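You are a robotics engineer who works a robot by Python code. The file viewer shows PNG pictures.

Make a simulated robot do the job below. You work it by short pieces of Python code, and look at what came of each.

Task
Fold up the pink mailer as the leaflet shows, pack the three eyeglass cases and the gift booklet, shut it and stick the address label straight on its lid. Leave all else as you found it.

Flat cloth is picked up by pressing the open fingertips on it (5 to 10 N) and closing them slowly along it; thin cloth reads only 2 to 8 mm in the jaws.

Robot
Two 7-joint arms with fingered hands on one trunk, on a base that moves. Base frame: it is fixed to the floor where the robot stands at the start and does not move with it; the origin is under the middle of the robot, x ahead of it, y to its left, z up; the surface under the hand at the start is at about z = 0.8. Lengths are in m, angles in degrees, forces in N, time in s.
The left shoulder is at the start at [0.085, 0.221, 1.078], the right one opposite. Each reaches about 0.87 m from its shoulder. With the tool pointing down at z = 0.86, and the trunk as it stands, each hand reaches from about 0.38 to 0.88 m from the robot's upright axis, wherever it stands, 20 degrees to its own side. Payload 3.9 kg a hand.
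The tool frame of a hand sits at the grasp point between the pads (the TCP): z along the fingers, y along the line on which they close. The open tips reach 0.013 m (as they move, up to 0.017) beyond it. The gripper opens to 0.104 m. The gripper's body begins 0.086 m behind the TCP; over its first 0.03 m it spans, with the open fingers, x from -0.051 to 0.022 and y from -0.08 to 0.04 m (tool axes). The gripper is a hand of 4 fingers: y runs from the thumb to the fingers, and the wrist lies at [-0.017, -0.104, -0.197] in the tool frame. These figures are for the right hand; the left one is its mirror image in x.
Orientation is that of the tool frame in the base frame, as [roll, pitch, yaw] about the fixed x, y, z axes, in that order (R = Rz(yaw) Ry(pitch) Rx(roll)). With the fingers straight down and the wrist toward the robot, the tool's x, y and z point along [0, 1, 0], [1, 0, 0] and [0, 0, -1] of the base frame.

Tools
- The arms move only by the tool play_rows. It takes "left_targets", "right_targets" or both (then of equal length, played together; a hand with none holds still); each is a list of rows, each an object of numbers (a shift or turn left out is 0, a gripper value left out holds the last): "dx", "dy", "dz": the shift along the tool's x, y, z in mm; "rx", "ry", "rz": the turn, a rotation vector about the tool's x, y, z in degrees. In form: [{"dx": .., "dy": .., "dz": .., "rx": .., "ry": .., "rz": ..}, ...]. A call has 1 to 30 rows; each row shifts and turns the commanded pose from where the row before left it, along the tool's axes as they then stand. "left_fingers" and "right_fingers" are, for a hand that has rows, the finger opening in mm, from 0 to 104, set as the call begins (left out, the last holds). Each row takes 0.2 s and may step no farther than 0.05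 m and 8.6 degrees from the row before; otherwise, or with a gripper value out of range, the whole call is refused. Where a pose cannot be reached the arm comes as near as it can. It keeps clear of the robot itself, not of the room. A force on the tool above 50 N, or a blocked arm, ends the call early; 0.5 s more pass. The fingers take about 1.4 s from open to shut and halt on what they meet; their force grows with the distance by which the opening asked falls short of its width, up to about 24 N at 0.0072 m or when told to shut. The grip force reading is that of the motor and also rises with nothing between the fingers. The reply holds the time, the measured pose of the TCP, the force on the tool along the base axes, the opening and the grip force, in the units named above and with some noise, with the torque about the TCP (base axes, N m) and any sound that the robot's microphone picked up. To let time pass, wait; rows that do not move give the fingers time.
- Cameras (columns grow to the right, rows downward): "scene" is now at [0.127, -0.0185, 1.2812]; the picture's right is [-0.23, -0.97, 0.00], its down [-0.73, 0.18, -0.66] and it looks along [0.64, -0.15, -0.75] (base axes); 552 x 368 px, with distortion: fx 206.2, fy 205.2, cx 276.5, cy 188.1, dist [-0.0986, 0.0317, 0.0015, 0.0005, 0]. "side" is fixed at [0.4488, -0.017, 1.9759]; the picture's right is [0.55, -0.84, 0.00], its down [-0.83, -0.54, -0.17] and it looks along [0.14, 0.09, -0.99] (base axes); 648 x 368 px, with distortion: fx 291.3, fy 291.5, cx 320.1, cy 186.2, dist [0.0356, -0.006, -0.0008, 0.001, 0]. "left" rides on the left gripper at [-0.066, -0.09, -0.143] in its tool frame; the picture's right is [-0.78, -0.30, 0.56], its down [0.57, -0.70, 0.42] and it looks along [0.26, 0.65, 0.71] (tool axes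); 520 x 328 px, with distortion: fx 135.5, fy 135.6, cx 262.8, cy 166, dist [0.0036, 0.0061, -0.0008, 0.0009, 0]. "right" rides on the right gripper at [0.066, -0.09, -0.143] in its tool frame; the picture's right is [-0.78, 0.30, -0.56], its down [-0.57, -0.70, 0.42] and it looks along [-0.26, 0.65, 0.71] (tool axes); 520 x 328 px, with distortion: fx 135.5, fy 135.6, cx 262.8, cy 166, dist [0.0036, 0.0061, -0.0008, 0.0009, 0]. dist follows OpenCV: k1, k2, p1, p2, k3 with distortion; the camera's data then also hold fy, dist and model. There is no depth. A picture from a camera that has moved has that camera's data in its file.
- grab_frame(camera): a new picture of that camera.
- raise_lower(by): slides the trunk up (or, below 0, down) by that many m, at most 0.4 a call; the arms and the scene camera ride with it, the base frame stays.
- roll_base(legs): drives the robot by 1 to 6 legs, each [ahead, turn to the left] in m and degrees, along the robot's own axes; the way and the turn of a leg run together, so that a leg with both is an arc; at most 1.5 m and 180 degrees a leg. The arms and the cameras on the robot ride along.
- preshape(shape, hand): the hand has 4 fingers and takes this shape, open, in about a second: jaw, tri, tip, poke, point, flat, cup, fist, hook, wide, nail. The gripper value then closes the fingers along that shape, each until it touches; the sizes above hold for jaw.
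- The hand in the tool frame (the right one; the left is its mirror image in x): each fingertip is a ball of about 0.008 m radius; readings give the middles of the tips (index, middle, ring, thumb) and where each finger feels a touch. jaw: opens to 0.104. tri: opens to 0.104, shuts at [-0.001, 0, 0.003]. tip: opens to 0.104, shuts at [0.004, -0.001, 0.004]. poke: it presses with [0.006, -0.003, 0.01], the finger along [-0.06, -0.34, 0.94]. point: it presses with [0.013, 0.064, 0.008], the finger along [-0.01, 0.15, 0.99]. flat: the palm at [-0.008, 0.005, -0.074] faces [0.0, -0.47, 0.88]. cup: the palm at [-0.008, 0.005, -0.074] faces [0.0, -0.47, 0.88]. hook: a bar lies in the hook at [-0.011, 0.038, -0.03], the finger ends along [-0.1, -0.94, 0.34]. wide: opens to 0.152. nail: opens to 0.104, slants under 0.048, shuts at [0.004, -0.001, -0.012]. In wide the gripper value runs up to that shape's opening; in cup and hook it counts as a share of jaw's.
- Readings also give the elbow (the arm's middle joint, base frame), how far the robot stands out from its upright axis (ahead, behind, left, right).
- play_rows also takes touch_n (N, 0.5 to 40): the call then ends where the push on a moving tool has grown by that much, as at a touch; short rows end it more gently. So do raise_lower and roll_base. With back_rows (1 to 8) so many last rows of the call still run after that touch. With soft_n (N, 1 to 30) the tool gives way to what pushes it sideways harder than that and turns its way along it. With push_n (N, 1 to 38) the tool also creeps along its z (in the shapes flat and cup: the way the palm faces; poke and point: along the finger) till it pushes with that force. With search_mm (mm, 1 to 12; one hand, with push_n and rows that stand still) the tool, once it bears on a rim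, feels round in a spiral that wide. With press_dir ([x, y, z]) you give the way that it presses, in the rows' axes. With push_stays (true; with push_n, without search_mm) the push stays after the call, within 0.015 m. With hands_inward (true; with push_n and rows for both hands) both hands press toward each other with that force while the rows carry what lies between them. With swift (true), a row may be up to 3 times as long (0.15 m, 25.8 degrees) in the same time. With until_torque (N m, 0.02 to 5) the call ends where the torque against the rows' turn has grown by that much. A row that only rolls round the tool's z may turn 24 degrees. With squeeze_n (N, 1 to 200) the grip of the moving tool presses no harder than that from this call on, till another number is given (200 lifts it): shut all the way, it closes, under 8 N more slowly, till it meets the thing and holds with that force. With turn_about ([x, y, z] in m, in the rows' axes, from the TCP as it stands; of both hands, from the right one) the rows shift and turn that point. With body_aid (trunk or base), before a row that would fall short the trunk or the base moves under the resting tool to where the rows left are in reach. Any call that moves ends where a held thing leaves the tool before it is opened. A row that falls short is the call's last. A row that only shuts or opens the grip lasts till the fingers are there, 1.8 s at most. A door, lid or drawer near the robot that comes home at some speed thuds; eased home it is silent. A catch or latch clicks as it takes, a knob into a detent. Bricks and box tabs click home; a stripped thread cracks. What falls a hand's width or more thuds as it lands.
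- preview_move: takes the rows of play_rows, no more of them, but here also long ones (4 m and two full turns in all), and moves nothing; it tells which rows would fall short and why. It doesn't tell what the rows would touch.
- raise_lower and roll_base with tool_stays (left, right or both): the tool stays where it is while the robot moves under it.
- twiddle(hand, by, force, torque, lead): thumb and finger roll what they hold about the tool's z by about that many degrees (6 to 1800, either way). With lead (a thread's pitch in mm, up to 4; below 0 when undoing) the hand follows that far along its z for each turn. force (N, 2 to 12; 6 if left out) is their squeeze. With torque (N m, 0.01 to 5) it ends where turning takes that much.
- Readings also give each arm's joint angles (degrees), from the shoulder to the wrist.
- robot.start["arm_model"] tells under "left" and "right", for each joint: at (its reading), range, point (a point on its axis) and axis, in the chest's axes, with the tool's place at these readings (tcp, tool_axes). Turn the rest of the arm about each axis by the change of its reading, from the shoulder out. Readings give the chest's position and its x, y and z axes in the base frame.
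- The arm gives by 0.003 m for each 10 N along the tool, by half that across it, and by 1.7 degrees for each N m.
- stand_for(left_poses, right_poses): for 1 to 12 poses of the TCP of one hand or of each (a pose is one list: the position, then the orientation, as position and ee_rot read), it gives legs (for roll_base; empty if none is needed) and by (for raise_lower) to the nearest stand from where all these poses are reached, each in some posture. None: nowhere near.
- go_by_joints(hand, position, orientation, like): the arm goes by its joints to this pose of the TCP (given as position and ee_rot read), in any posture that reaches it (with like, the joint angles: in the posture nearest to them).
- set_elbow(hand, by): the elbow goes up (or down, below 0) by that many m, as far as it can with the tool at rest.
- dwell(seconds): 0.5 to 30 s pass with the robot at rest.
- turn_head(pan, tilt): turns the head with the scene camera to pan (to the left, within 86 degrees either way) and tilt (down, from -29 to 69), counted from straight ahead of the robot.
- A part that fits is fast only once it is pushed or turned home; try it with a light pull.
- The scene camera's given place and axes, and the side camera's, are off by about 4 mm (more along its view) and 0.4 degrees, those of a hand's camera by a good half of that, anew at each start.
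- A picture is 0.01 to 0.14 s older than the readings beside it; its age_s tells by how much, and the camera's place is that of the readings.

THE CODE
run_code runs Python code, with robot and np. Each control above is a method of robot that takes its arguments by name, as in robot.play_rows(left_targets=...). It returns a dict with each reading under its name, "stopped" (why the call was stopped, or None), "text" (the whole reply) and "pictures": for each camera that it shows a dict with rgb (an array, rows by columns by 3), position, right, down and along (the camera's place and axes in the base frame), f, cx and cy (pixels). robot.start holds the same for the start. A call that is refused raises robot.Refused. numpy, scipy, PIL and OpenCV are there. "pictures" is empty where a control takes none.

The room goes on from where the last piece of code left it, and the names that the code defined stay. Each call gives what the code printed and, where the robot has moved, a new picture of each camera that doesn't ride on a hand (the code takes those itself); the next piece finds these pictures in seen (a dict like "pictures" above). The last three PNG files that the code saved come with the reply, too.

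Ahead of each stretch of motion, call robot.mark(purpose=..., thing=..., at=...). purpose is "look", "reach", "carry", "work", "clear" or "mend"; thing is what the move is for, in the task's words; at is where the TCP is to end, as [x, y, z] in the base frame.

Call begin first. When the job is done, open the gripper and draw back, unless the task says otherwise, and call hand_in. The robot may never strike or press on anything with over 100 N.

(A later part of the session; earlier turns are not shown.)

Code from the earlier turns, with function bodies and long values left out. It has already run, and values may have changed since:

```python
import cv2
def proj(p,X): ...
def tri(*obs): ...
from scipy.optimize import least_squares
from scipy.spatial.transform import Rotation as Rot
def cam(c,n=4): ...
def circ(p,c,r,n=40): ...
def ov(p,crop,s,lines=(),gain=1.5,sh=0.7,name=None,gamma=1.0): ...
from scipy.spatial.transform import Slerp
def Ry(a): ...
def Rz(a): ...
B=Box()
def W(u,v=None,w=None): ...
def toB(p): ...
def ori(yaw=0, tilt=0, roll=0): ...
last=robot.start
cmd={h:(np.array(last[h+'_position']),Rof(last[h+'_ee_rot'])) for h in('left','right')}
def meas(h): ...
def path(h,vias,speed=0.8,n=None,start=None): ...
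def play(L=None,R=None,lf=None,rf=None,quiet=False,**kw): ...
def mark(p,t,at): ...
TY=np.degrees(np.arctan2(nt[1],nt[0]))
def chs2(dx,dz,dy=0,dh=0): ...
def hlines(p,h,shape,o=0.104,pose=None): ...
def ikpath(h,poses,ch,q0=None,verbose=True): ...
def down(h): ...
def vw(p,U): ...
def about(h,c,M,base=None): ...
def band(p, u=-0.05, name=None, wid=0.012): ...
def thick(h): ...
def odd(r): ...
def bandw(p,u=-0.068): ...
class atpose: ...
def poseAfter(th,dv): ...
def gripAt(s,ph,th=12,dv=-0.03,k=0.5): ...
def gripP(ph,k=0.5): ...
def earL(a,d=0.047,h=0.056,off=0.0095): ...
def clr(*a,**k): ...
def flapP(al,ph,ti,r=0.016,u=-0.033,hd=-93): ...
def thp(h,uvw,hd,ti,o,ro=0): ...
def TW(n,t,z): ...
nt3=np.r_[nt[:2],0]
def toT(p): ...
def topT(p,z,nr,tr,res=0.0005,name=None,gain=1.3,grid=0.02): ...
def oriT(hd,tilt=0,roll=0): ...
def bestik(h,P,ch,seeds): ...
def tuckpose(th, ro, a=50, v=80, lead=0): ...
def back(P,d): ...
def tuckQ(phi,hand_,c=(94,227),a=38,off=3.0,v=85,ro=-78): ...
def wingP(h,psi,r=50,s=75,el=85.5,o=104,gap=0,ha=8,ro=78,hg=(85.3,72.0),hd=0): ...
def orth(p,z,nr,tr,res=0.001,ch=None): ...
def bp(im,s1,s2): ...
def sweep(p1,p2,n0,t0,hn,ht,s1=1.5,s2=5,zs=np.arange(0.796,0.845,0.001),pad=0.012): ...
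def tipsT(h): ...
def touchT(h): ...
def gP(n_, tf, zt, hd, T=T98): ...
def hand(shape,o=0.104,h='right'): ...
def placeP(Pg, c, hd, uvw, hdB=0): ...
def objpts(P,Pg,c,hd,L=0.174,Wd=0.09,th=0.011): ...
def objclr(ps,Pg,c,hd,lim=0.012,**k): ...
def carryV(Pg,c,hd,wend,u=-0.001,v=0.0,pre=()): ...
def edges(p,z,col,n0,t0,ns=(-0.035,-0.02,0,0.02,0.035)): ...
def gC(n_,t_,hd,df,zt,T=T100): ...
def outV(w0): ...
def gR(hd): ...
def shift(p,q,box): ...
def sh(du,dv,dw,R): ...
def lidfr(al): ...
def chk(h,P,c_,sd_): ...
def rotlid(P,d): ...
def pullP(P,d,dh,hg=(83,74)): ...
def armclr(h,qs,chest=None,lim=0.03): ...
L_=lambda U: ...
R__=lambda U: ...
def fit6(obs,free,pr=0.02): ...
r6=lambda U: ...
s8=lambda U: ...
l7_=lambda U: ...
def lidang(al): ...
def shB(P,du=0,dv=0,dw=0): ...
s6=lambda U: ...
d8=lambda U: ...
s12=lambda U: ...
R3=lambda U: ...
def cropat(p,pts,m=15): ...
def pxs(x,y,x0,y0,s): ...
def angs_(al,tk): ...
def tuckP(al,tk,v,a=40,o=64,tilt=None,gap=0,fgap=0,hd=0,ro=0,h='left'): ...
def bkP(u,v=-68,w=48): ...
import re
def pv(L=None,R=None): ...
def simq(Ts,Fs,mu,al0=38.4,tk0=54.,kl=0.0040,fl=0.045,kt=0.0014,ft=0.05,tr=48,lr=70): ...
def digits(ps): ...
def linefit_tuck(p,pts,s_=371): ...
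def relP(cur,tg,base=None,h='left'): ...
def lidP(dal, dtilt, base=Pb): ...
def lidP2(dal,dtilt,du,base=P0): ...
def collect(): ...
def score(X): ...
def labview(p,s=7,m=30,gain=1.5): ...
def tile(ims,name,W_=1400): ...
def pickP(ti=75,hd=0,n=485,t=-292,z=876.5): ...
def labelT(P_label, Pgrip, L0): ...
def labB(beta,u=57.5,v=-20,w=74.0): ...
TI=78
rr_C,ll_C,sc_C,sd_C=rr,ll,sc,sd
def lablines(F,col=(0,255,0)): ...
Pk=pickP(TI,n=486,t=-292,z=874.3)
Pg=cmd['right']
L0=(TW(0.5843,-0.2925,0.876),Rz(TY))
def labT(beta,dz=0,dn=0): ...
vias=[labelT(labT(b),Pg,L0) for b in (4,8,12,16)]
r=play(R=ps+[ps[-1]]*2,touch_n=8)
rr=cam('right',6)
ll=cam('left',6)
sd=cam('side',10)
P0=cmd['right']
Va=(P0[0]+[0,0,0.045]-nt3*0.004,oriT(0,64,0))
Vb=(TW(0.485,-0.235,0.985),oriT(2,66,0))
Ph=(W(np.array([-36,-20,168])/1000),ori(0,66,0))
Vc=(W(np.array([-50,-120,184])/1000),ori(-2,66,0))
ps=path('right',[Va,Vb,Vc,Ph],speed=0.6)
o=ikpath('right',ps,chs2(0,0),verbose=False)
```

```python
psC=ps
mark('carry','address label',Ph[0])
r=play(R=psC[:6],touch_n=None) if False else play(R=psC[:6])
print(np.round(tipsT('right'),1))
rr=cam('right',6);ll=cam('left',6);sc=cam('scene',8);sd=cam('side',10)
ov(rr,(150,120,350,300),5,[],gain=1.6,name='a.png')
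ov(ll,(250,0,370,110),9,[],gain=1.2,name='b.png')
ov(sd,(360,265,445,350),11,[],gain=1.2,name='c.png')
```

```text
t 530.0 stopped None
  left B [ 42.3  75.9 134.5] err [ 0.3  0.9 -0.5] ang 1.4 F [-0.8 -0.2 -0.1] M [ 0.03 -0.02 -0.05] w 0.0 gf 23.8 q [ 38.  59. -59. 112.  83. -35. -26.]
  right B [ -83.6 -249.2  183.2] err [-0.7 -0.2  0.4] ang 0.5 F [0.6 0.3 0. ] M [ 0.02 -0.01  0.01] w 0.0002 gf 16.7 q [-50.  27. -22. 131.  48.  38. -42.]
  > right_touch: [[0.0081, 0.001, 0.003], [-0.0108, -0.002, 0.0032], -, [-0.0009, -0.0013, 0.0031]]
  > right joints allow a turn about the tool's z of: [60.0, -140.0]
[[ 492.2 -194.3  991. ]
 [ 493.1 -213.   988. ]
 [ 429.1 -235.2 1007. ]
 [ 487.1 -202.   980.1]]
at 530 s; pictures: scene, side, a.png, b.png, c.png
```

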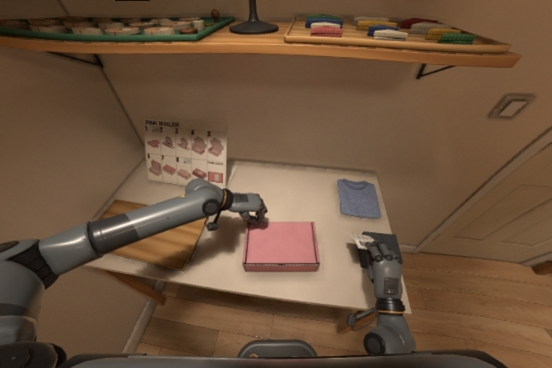

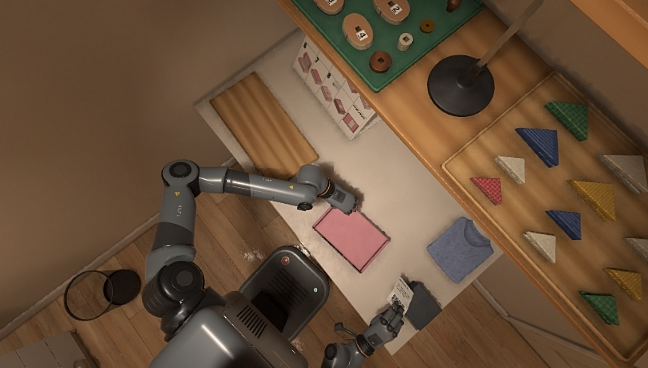

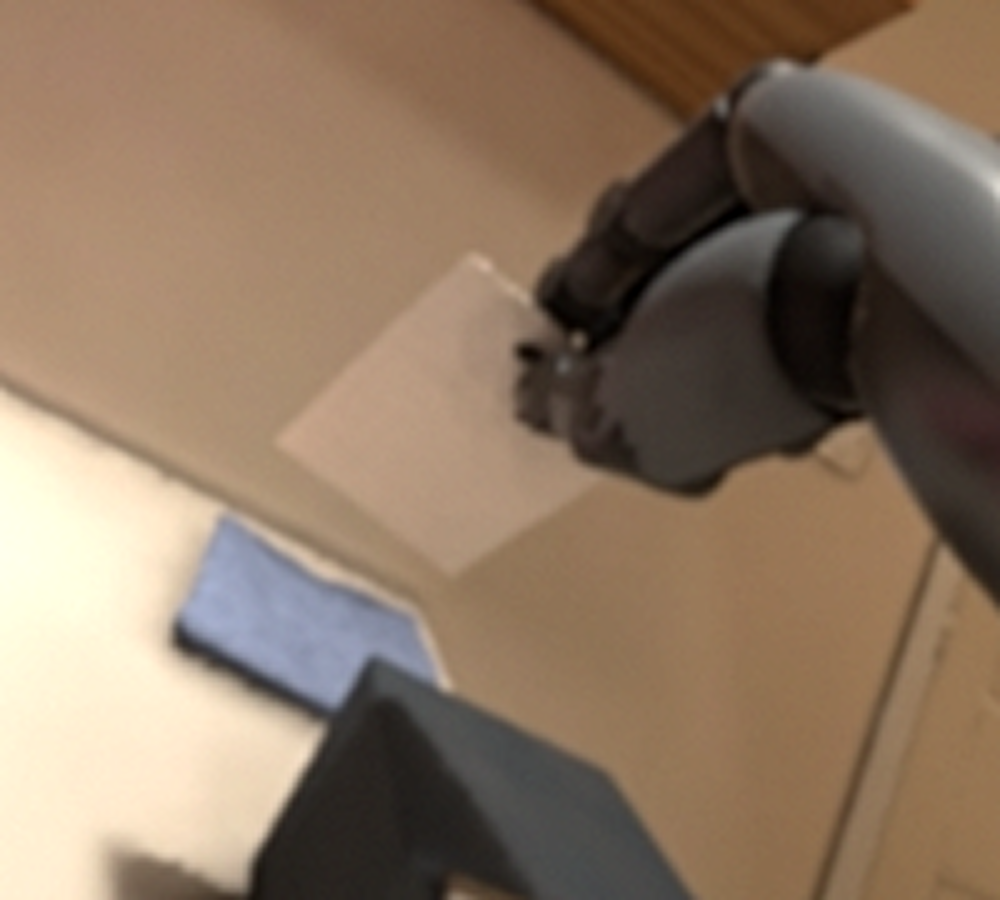

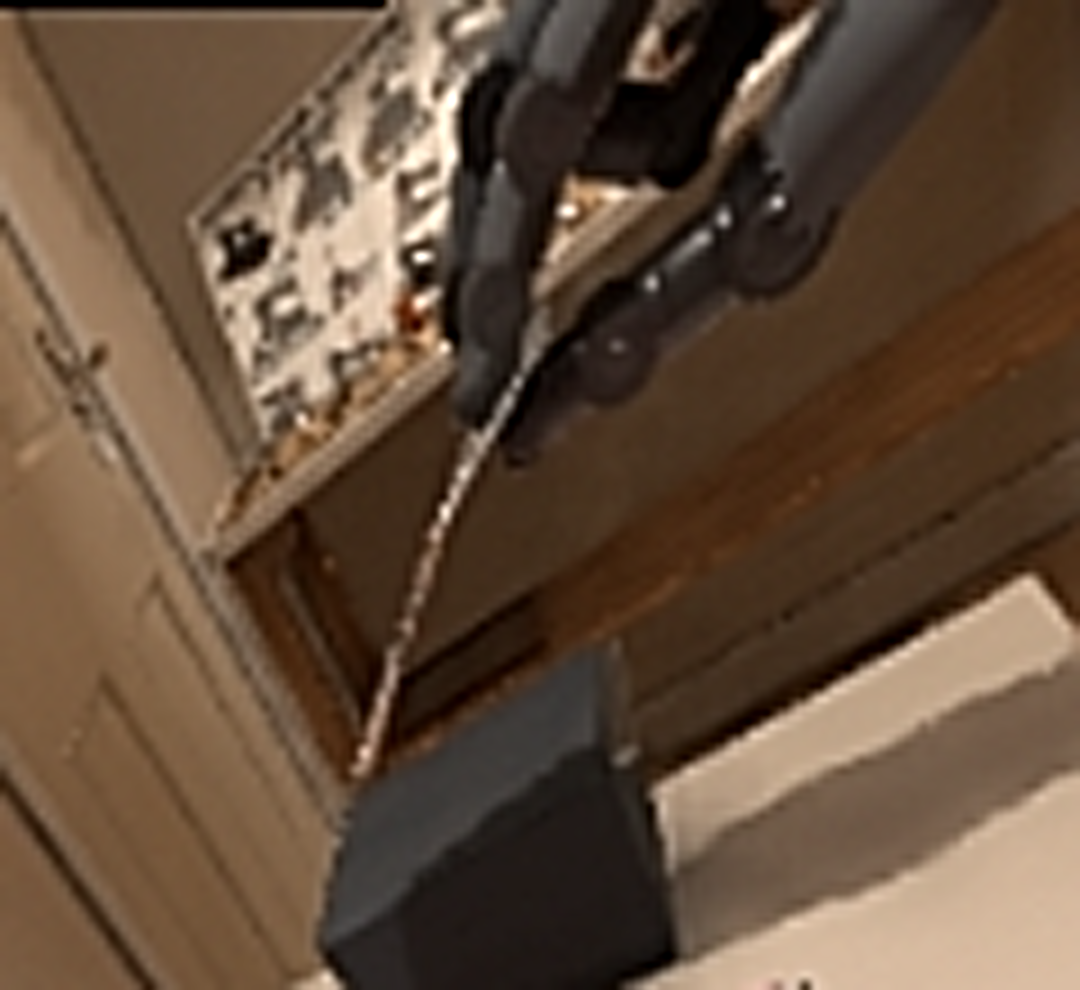

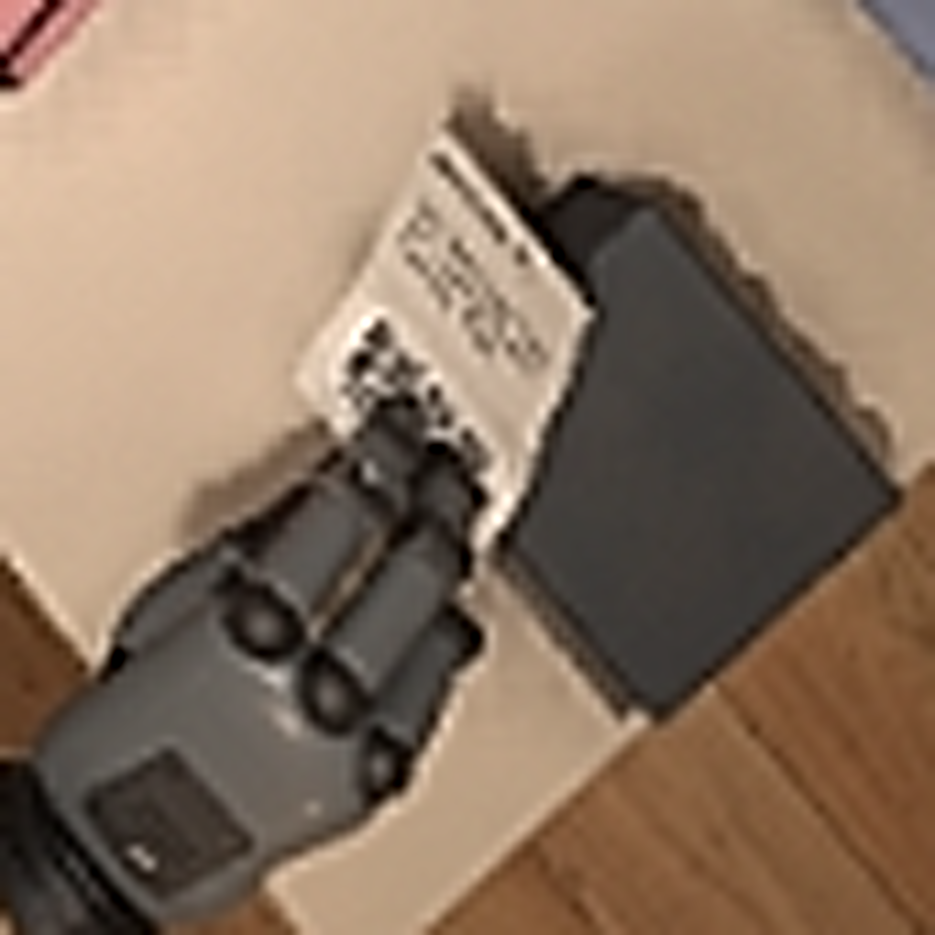

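```python
LL,LW=115.2,76.0
def labshape(D,sg=17.,n=47):
    s=np.linspace(0,LL,n); th=np.radians(D)*(1-(1-np.clip((s-sg)/(LL-sg),0,1))**3)
    ds=np.diff(s); tm=(th[1:]+th[:-1])/2
    x=np.r_[0,np.cumsum(np.cos(tm)*ds)]-sg; z=np.r_[0,np.cumsum(-np.sin(tm)*ds)]
    return s,x,z
RLT0=np.array([[0,1,0],[0,0,1],[1,0,0.]])   # label axes (x fwd,y left,z up) in tool axes, columns
def labpts(x,pose,sy):
    s,xx,zz=labshape(x[6]); sy=np.array(sy,float)
    q=np.stack([np.interp(sy[:,0],s,xx),sy[:,1],np.interp(sy[:,0],s,zz)],1)/1000
    Rl=RLT0@Rot.from_euler('ZYX',[x[5],x[4],x[3]],degrees=True).as_matrix()
    t=q@Rl.T+np.array(x[:3])/1000
    return pose[0]+t@pose[1].T
def laboutline(x,pose):
    ss=np.linspace(0,LL,12); return labpts(x,pose,[(a,38) for a in ss]+[(a,-38) for a in ss[::-1]]+[(0,38)])
CN=dict(FL=(0,38),FR=(0,-38),BL=(LL,38),BR=(LL,-38))
def fitlab(pose,cor,edge,x0,shiftcams=()):
    def f(x):
        r=[]
        off={id(p):x[7+2*i:9+2*i] for i,p in enumerate(shiftcams)}
        for p,k,px in cor: r+=list(proj(p,labpts(x,pose,[CN[k]]))[0]+off.get(id(p),0)-px)
        for p,y,px in edge:
            U=proj(p,labpts(x,pose,[(a,y) for a in np.linspace(0,LL,200)]))+off.get(id(p),0); i=np.clip(np.argmin(np.linalg.norm(U-px,axis=1)),1,198); d=U[i+1]-U[i-1]; d/=np.linalg.norm(d)
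            r.append(d[0]*(px-U[i])[1]-d[1]*(px-U[i])[0])
        return np.r_[r,0.02*(x[:7]-x0),0.7*x[7:]]
    s=least_squares(f,np.r_[x0,np.zeros(2*len(shiftcams))],diff_step=1e-3,x_scale=1.0)
    print('pos',np.round(s.x[:3],1),'roll,pitch,yaw',np.round(s.x[3:6],1),'droop',round(s.x[6],1),'cam shifts',np.round(s.x[7:],1)); print(' res',np.round(s.fun[:2*len(cor)+len(edge)],1)); return s.x[:7]
pose=meas('right')
cor=[(rr,'FL',pxs(476,253,150,120,5)),(rr,'BL',pxs(274,441,150,120,5)),(rr,'BR',pxs(453,577,150,120,5)),
(sd,'BL',pxs(444,130,360,265,11)),(sd,'BR',pxs(593,312,360,265,11)),(sd,'FL',pxs(295,380,360,265,11)),(sd,'FR',pxs(483,560,360,265,11)),(ll,'BL',pxs(360,778,250,0,9))]
edge=[(rr,-38,pxs(598,482,150,120,5)),(rr,38,pxs(390,323,150,120,5)),(ll,38,pxs(482,440,250,0,9)),(ll,38,pxs(442,530,250,0,9)),(ll,38,pxs(402,650,250,0,9))]
xL=fitlab(pose,cor,edge,np.array([0.5,-0.5,3,8,5,1,18.]),shiftcams=(sd,ll))
for k,v in CN.items(): print(k,np.round(toB(labpts(xL,pose,[v])[0])*1000,1))
ol=[(laboutline(xL,pose),(0,255,0))]
ov(rr,(150,120,350,300),5,ol,gain=1.6,name='a.png')
ov(ll,(250,0,370,110),9,ol,gain=1.2,name='b.png')
ov(sd,(360,265,445,350),11,ol,gain=1.2,name='c.png')
```

```text
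pos [ 1.5 -2.4 -2.5] roll,pitch,yaw [ 7.6 -9.  -0.3] droop 34.5 cam shifts [ 2.6 -1.2 -0.2 -4.6]
 res [ 0.5 -0.   0.1 -0.3  0.3 -0.1 -0.1 -1.2  0.5 -0.5 -0.  -0.1 -1.7  2.4  0.8  2.5 -0.5  0.4 -0.4 -0.4  0. ]
FL [ -98.1 -208.4  191.3]
FR [-107.9 -283.1  181.4]
BL [  -8.  -211.4  124.3]
BR [ -17.8 -286.1  114.4]
at 530 s; pictures: a.png, b.png, c.png
```

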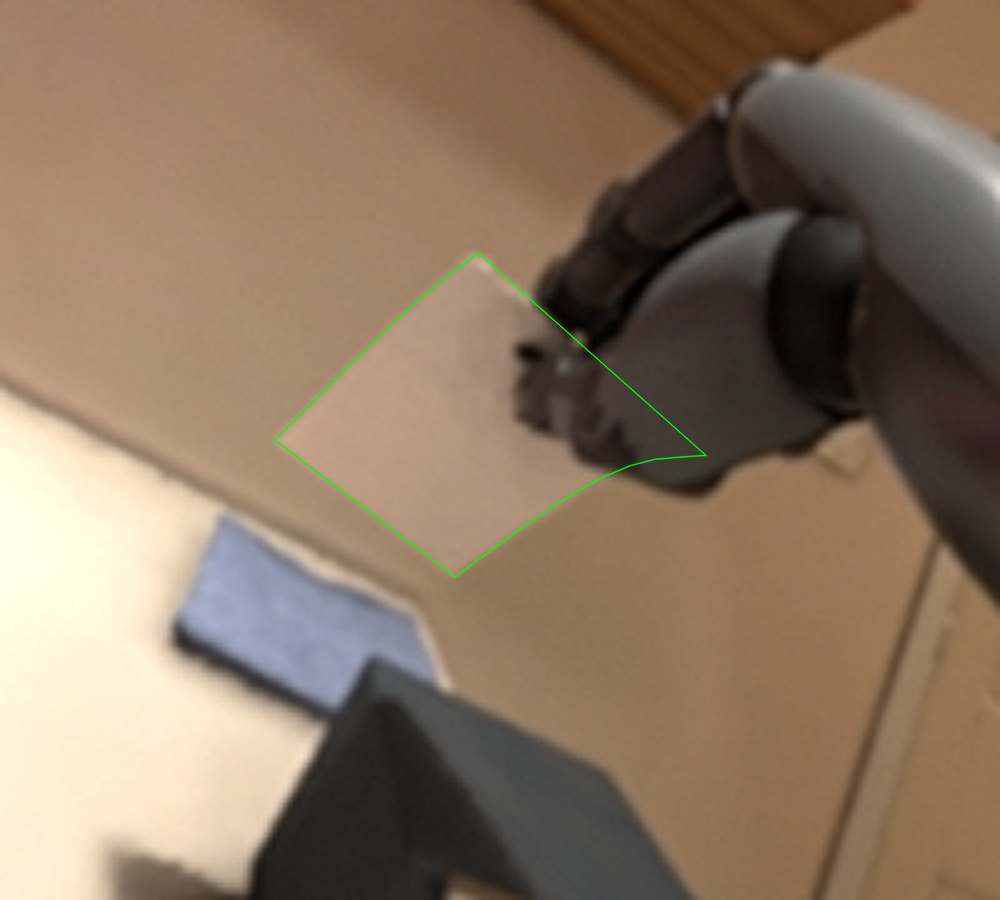

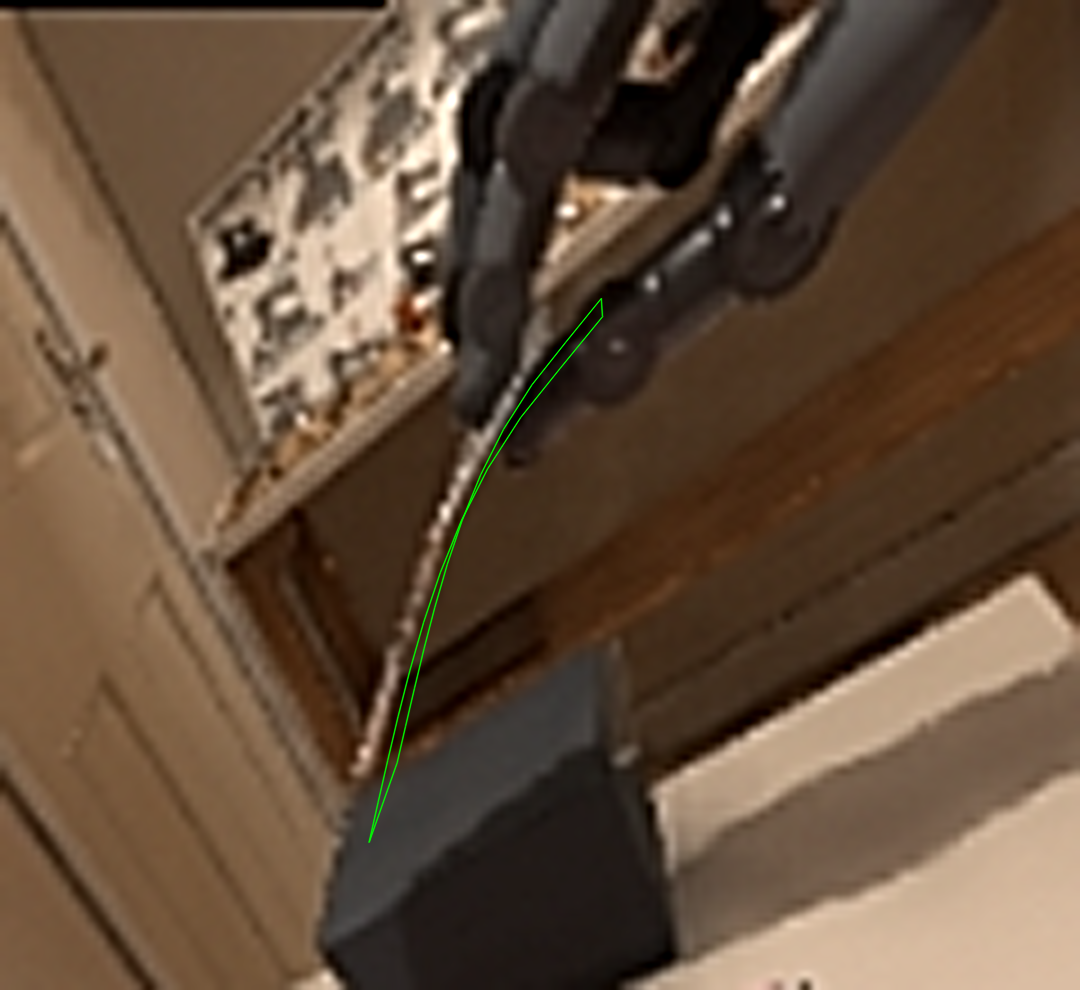

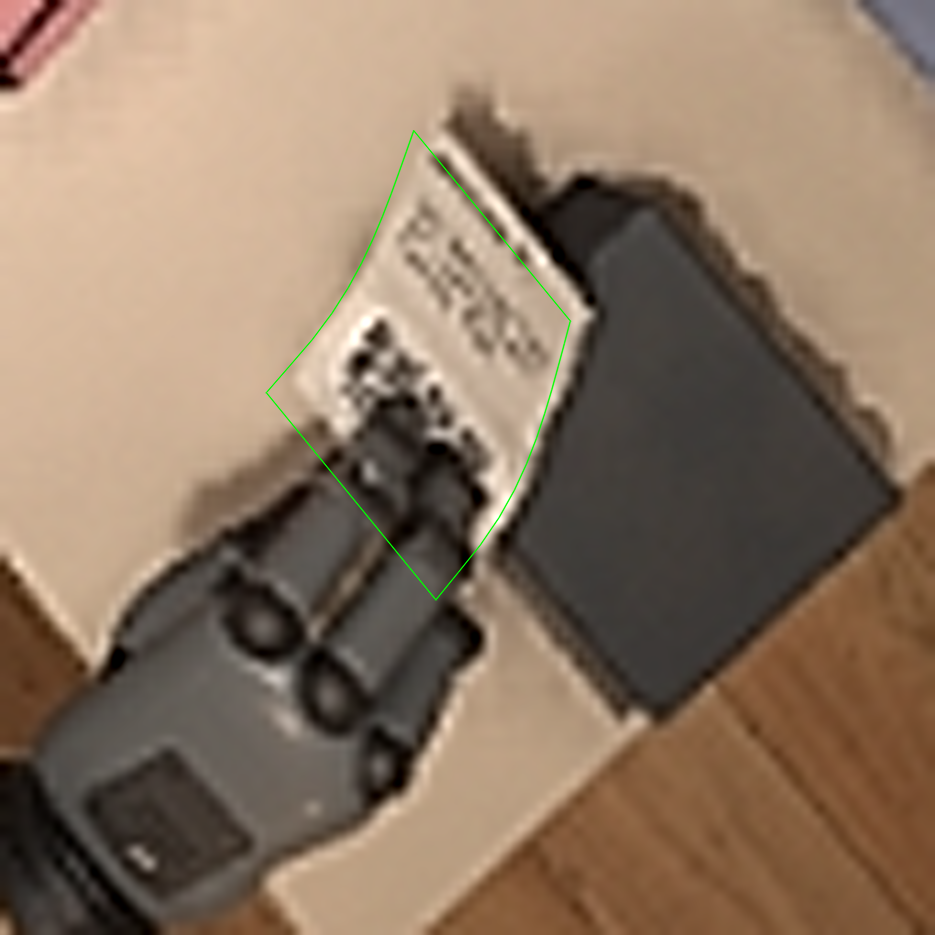

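```python
for k in ('BL','BR','FL'):
    ob=[(p,px) for p,kk,px in cor if kk==k]
    if k=='FL': ob.append((ll,pxs(535,335,250,0,9)))
    X,res=tri(*ob); print(k,np.round(toB(X)*1000,1),'tool',np.round((X-pose[0])@pose[1]*1000,1),[r_.tolist() for r_ in res])
xL=fitlab(pose,cor,edge,np.array([0.5,-0.5,3,8,5,1,18.]))
ol=[(laboutline(xL,pose),(0,255,0))]
ov(rr,(150,120,350,300),5,ol+hlines(rr,'right','tri',0.0)[-3:],gain=1.6,name='a.png')
ov(ll,(250,0,370,110),9,ol+hlines(ll,'right','tri',0.0)[-3:],gain=1.2,name='b.png')
ov(sd,(360,265,445,350),11,ol+[(circ(sd,pose[0]+pose[1]@np.array(t_),0.008,16),(255,255,0)) for t_ in last['right_fingertips']],gain=1.2,name='c.png')
```

```text
BL [  -7.8 -215.2  131.5] tool [ 40.7 -18.4  87.1] [[5.0, -3.3], [-1.3, 1.0], [-0.5, 4.1]]
BR [ -10.6 -290.   112.8] tool [-34.1 -33.6  98.2] [[0.3, 0.1], [-0.1, -0.1]]
FL [ -87.6 -211.4  194.9] tool [ 37.3   7.6 -11.5] [[1.0, -0.8], [0.5, -0.5], [1.2, 0.1]]
pos [-0.5  1.3  1.5] roll,pitch,yaw [  8.  -10.4  -0.4] droop 38.1 cam shifts []
 res [ 1.4  0.2  1.2 -0.6  0.6 -0.5 -1.7 -0.3 -1.1  0.4 -0.9  0.6 -2.7  3.1 -0.4  7.4 -1.5  1.  -0.  -0.8 -0.7]
at 530 s; pictures: a.png, b.png, c.png
```

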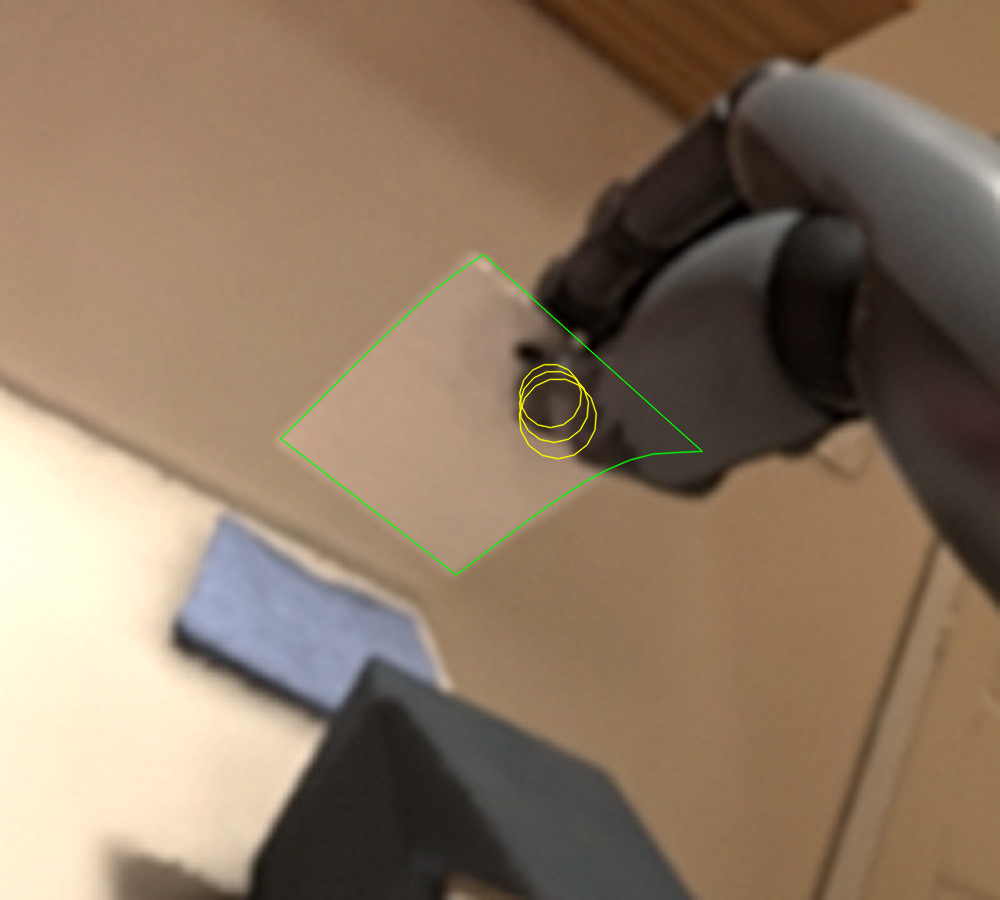

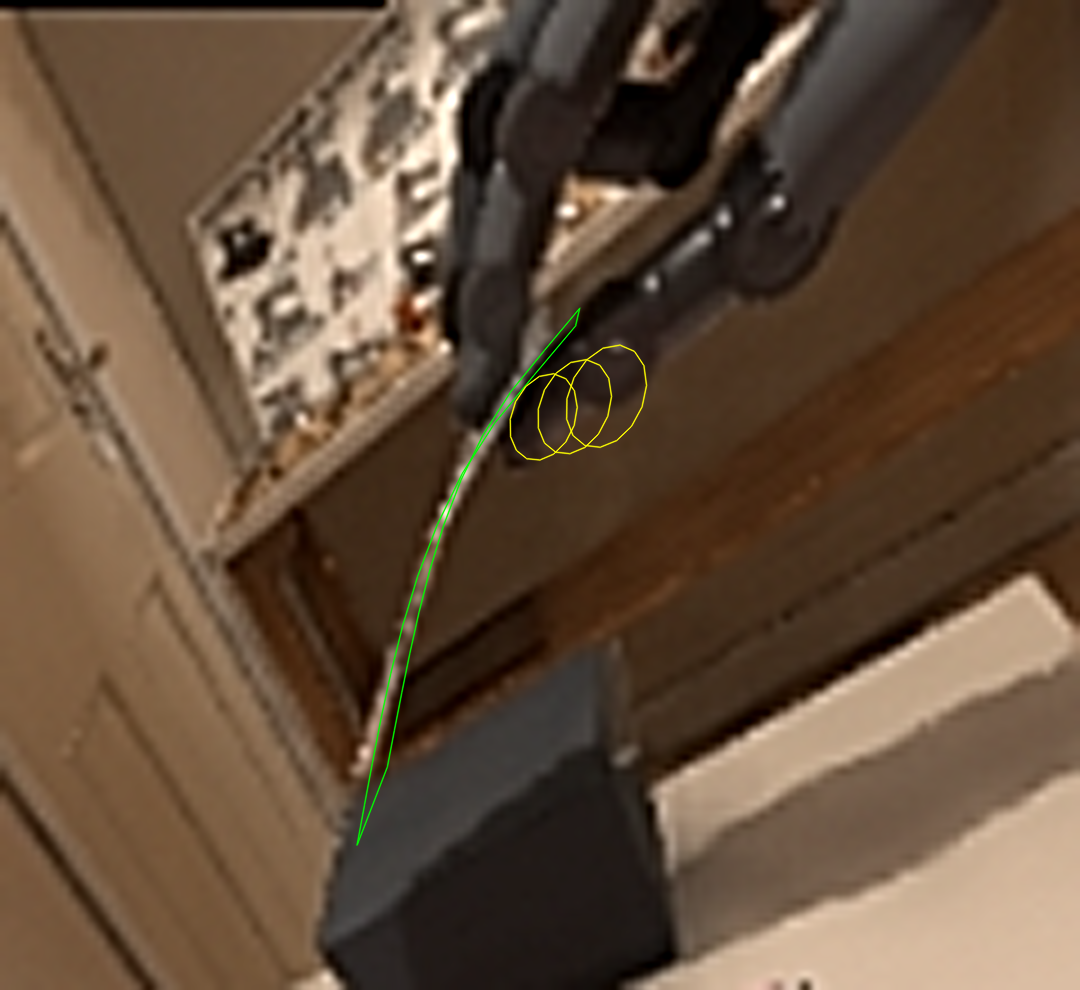

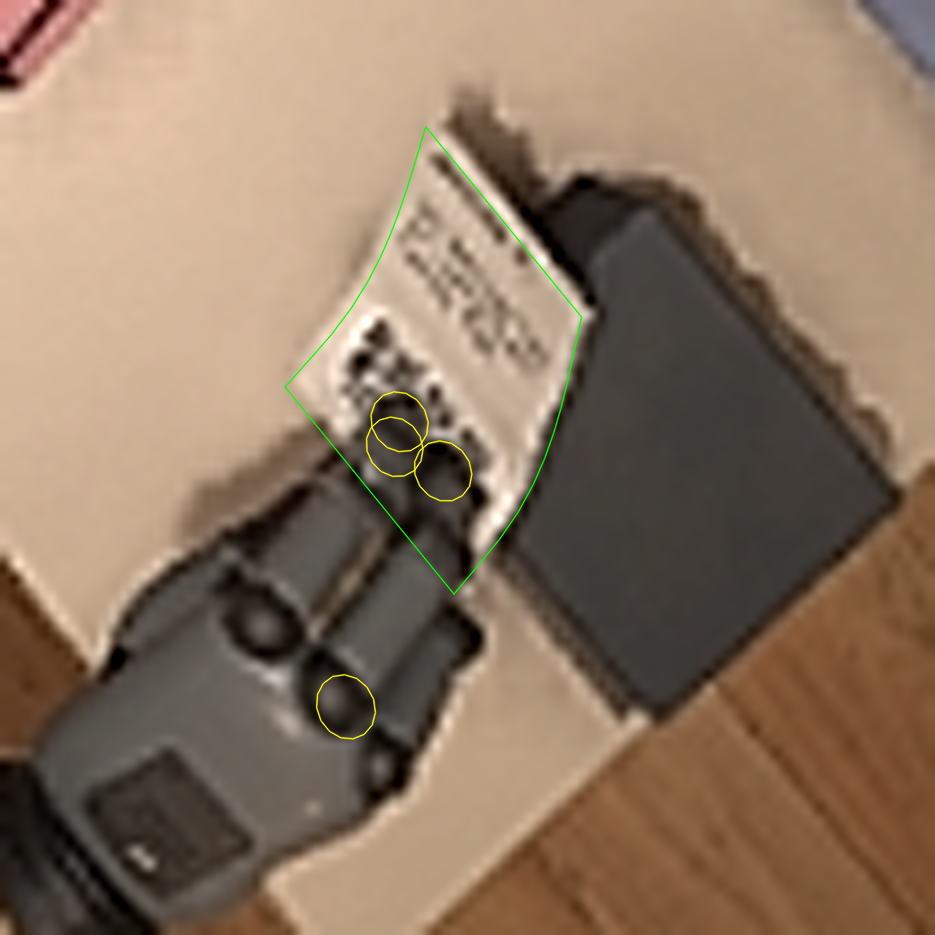

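```python
cor2=[c for c in cor if not((c[0] is ll) or (c[0] is sd and c[1]=='FR'))]+[(ll,'BR',pxs(360,778,250,0,9)),(ll,'FL',pxs(538,330,250,0,9))]
edge2=edge[:2]+[(ll,0,pxs(482,440,250,0,9)),(ll,0,pxs(442,530,250,0,9)),(ll,-38,pxs(402,650,250,0,9)),(sd,-38,pxs(520,510,360,265,11)),(sd,38,pxs(362,285,360,265,11))]
xL=fitlab(pose,cor2,edge2,np.array([0.5,-0.5,3,8,5,1,18.]))
for k,v in CN.items(): print(k,np.round(toB(labpts(xL,pose,[v])[0])*1000,1))
ol=[(laboutline(xL,pose),(0,255,0))]
ov(rr,(150,120,350,300),5,ol,gain=1.6,name='a.png')
ov(ll,(250,0,370,110),9,ol,gain=1.2,name='b.png')
ov(sd,(360,265,445,350),11,ol,gain=1.2,name='c.png')
```

```text
pos [-0.2  1.9  6.1] roll,pitch,yaw [7.3 2.2 0.7] droop 20.8 cam shifts []
 res [ 0.7 -0.6  0.8  0.3 -0.1 -0.7 -0.4 -1.4  0.2 -0.6  0.5 -0.6  1.5  0.1  0.8  1.  -1.   1.2  0.2  0.1  0.6  0.3  0.1]
FL [ -87.3 -211.4  194.5]
FR [ -97.6 -286.1  185.2]
BL [   1.3 -214.7  122.6]
BR [  -9.  -289.4  113.3]
at 530 s; pictures: a.png, b.png, c.png
```

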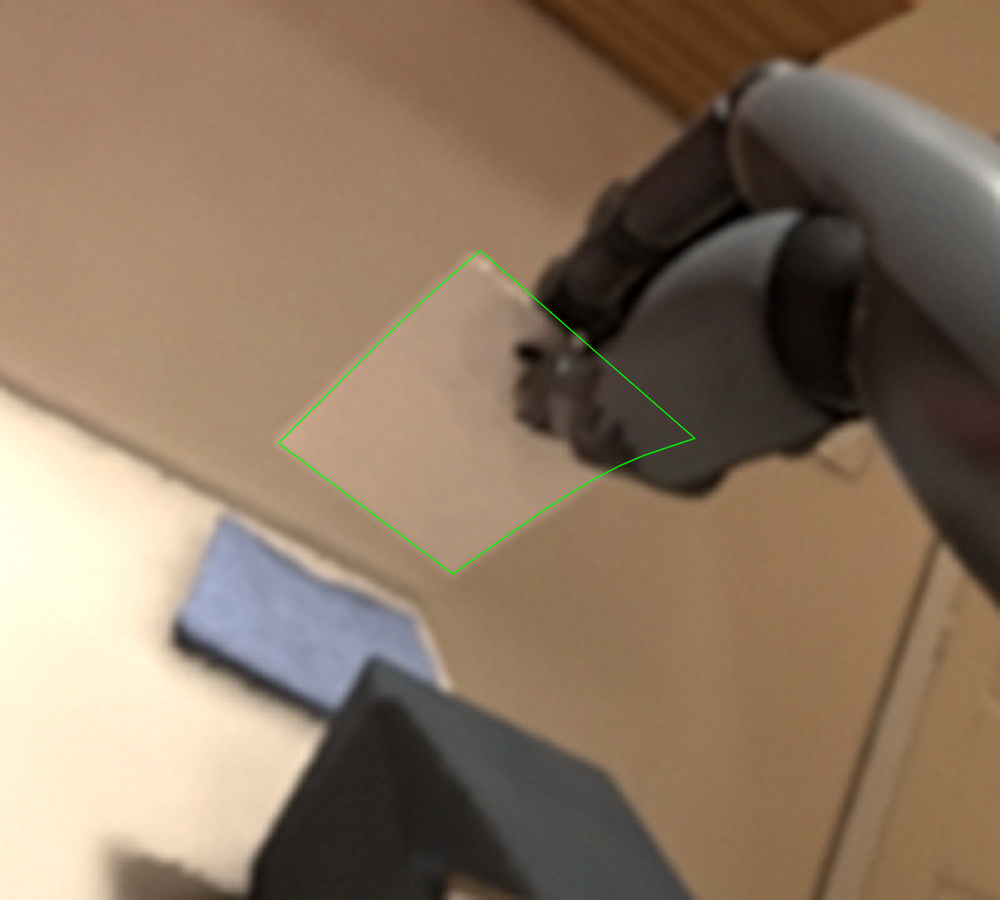

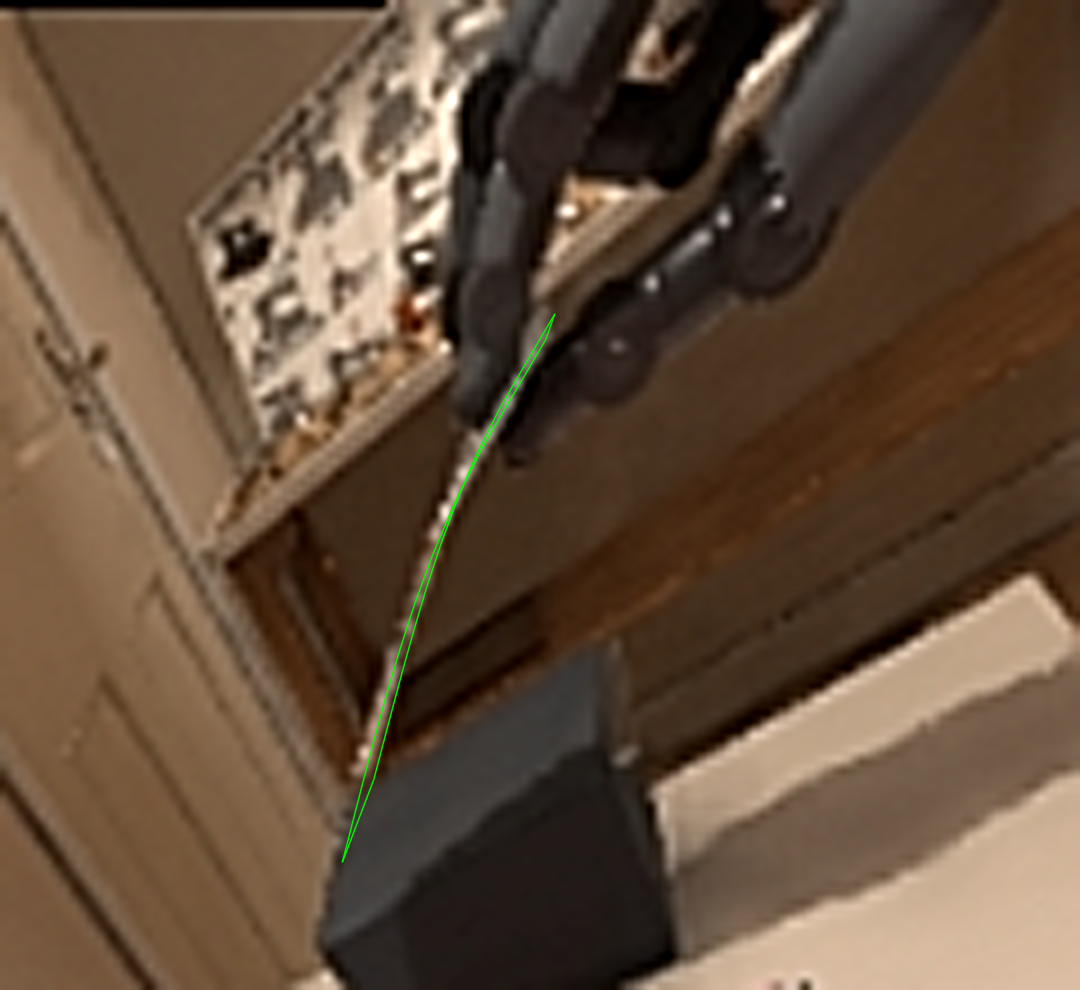

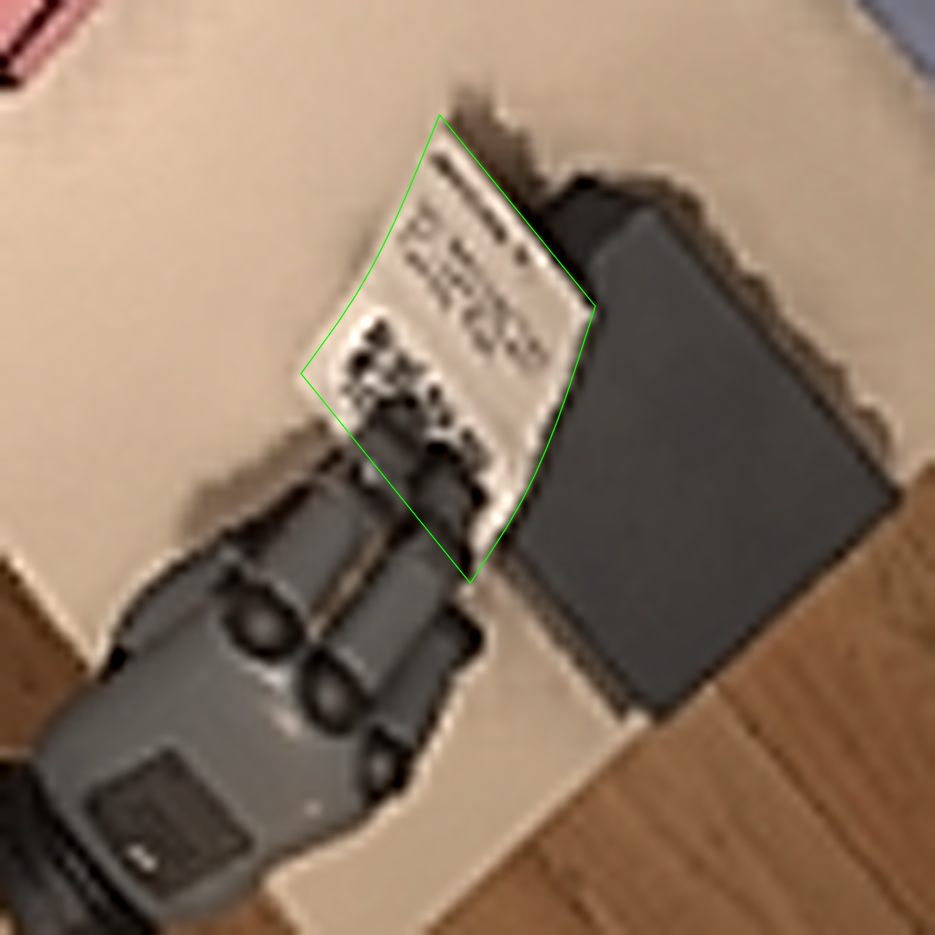

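```python
def rect(p,w,ur=(-100,100),vr=(-140,140),res=0.5):
    us=np.arange(ur[1],ur[0],-res);vs=np.arange(vr[1],vr[0],-res);U,V=np.meshgrid(us,vs,indexing='ij')
    Wz=w(U) if callable(w) else np.full_like(U,w)
    X=B.c+np.stack([U,V,Wz],-1)@Rz(B.yaw).T/1000
    uv=proj(p,X).astype(np.float32)
    return cv2.remap(p['rgb'].astype(np.float32),uv[...,0],uv[...,1],cv2.INTER_CUBIC),us,vs
def linefit(g,us,vs,axis,c,half,rng,mode):
    pts=[]
    if axis=='v':   # line runs along u at v≈c
        m=abs(vs-c)<half
        for u0 in np.arange(rng[0],rng[1],6):
            pr=g[(abs(us-u0)<3)][:,m].mean(0); xs=vs[m]; pts.append((u0,peak(pr,xs,mode)))
    else:
        m=abs(us-c)<half
        for v0 in np.arange(rng[0],rng[1],6):
            pr=g[m][:,(abs(vs-v0)<3)].mean(1); xs=us[m]; pts.append((v0,peak(pr,xs,mode)))
    pts=np.array(pts); k=np.polyfit(pts[:,0],pts[:,1],1); sd_=np.std(pts[:,1]-np.polyval(k,pts[:,0]))
    ang=np.degrees(np.arctan(k[0]))*(1 if axis=='v' else -1)
    return round(float(ang),2),round(float(np.polyval(k,np.mean(rng))),1),round(float(sd_),2)
def peak(pr,xs,mode):
    if mode=='dark': y=pr.max()-pr
    elif mode=='up': y=np.gradient(pr,xs)
    elif mode=='down': y=-np.gradient(pr,xs)
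    y=np.clip(y-0.6*y.max(),0,None); return float((y*xs).sum()/y.sum())
for nm,p in (('side',sd_C),('side now',sd),('scene',sc_C),('left',ll_C),('left now',ll)):
    im,us,vs=rect(p,72.5); g=im.sum(2)
    print(nm,'Lgap',linefit(g,us,vs,'v',113,7,(-65,25),'dark'),'Rgap',linefit(g,us,vs,'v',-113,7,(-65,65),'dark'),'front',linefit(g,us,vs,'u',-80,7,(-100,100),'dark'),'back',linefit(im[...,0],us,vs,'u',79,7,(-100,20),'down'))
ims=[np.clip(rect(p,72.5)[0]*1.2,0,255).astype(np.uint8) for p in (sd_C,sc_C,ll_C,ll)]
tile(ims,'a.png',1200)
```

```text
side Lgap (-0.25, 114.7, 0.17) Rgap (-0.52, -113.4, 0.11) front (-0.39, -82.6, 0.19) back (-0.3, 75.5, 0.23)
side now Lgap (-0.26, 114.7, 0.16) Rgap (-0.53, -113.4, 0.1) front (-0.4, -82.6, 0.2) back (-0.31, 75.5, 0.22)
scene Lgap (0.33, 115.6, 0.18) Rgap (-0.59, -113.6, 0.24) front (0.15, -81.5, 0.76) back (-0.38, 74.9, 0.13)
left Lgap (-0.53, 115.0, 0.05) Rgap (-1.56, -113.8, 0.14) front (-0.19, -80.2, 0.29) back (-2.76, 76.1, 2.82)
left now Lgap (-0.5, 114.9, 0.04) Rgap (-1.57, -114.0, 0.17) front (-0.19, -80.3, 0.27) back (-2.99, 76.2, 2.89)
at 530 s; pictures: a.png
```

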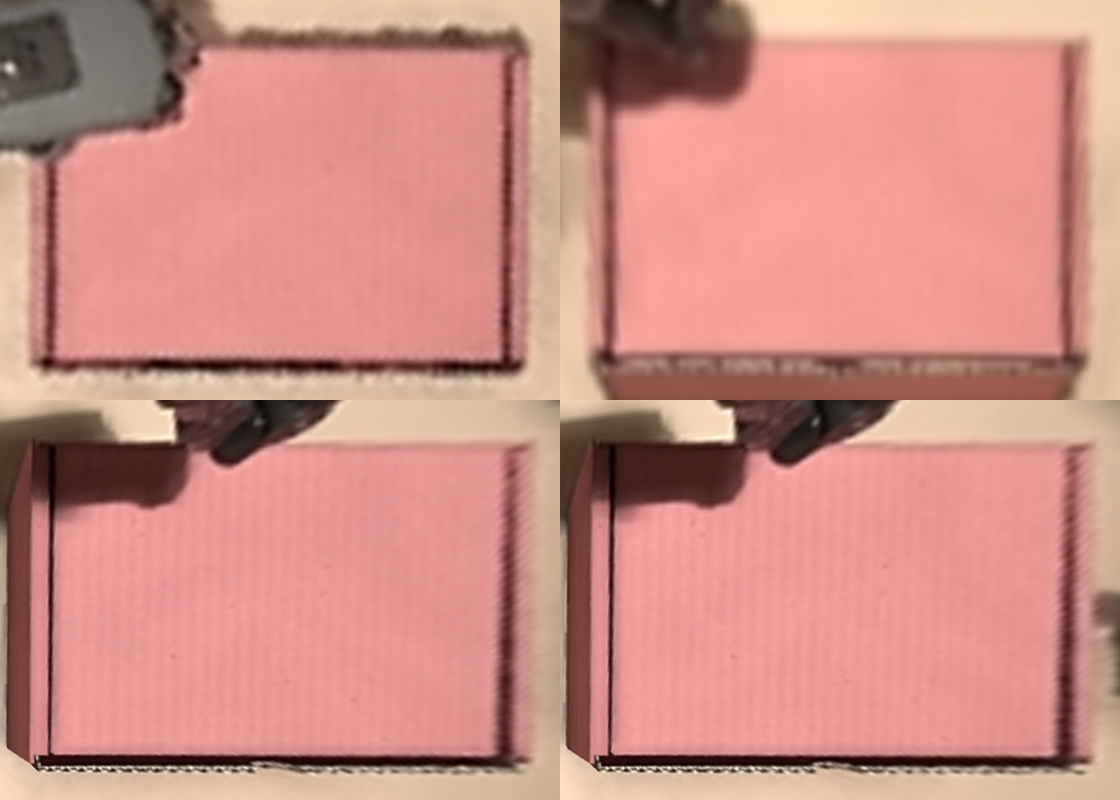

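```python
B.c=B.c+Rz(B.yaw)@np.array([-1,0.7,0])/1000; B.yaw-=0.35
def Rlab(x): return RLT0@Rot.from_euler('ZYX',[x[5],x[4],x[3]],degrees=True).as_matrix()
def gripPose(x,phi,grip=None,far=None,yaw=0):
    R=Rz(B.yaw+yaw)@Ry(phi)@Rlab(x).T
    s_=17 if far is None else LL
    off=labpts(x,(np.zeros(3),R),[(s_,0)])[0]
    return (W(np.array(grip if far is None else far,float)/1000)-off,R)
Ph=gripPose(xL,20,far=(57,-20,89))
print(np.round(toB(Ph[0])*1000,1),np.round(toB(labpts(xL,Ph,[(17,0)])[0])*1000,1))
P0=cmd['right']
sl=Slerp([0,1],Rot.from_matrix([P0[1],Ph[1]]))
Vc=(W(np.array([-45,-120,182])/1000),sl(0.6).as_matrix())
Vd=(W(np.array([-30,-45,166])/1000),sl(0.95).as_matrix())
ps=path('right',[Vc,Vd,Ph],speed=0.6); print(len(ps))
s=clr('right',ps,'tri',0.0,lim=0.02,other=('left','jaw',0.0,cmd['left']))
print([int(toB(laboutline(xL,P))[:,2].min()*1000) for P in ps])
Pend=gripPose(xL,24,grip=(-37,-20,97)); clr('right',[Pend],'tri',0.0,lim=0.02,angs=dict(lid=91.5)); clr('right',[shB(Pend,0,0,4)],'tri',0.014,lim=0.02,angs=dict(lid=91.5))
ok=pv(R=ps+[Pend,shB(Pend,-45,0,4)])
if ok and not re.search(r', -\d',s):
    mark('carry','address label',Ph[0])
    r=play(R=ps+[ps[-1]])
    rr=cam('right',6);ll=cam('left',6);sc=cam('scene',8);sd=cam('side',10)
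    pose=meas('right'); ol=[(laboutline(xL,pose),(0,255,0))]
    ov(rr,(150,120,350,300),5,ol,gain=1.5,name='a.png')
    ov(ll,(240,60,400,220),6,ol,gain=1.2,name='b.png')
    ov(sd,(305,190,400,280),11,ol,gain=1.2,name='c.png')
```

```text
[-28.8 -20.  145.9] [-22.4 -20.  145.9]
10
    right clear
[113, 114, 116, 117, 119, 119, 115, 107, 95, 88]
    right ('thumb', 'F') [(0, -2)]
    right ('thumb', 'lid') [(0, 4)]
    right ('thumb', 'tuck') [(0, 4)]
    right ('thumb', 'F') [(0, -2)]
    right ('thumb', 'lid') [(0, 3)]
    right ('thumb', 'tuck') [(0, 4)]
  pv: every row is in reach
t 532.5 stopped None
  left B [ 42.7  75.2 134.6] err [ 0.1  0.6 -0.4] ang 1.4 F [-0.   0.2 -0.2] M [-0.02 -0.   -0.01] w 0.0 gf 24.4 q [ 38.  59. -59. 112.  83. -35. -26.]
  right B [-29.6 -21.4 149.6] err [-0.7 -1.4  3.7] ang 0.4 F [-0.6  0.2 -0.5] M [ 0.04 -0.01 -0.01] w 0.0002 gf 16.0 q [-25.  13. -48. 109.  46.  47. -66.]
  > right_touch: [[0.0077, 0.0012, 0.003], [-0.011, -0.002, 0.0039], -, [-0.001, -0.0011, 0.0038]]
  > right joints allow a turn about the tool's z of: [60.0, -260.0]
at 533 s; pictures: scene, side, a.png, b.png, c.png
```

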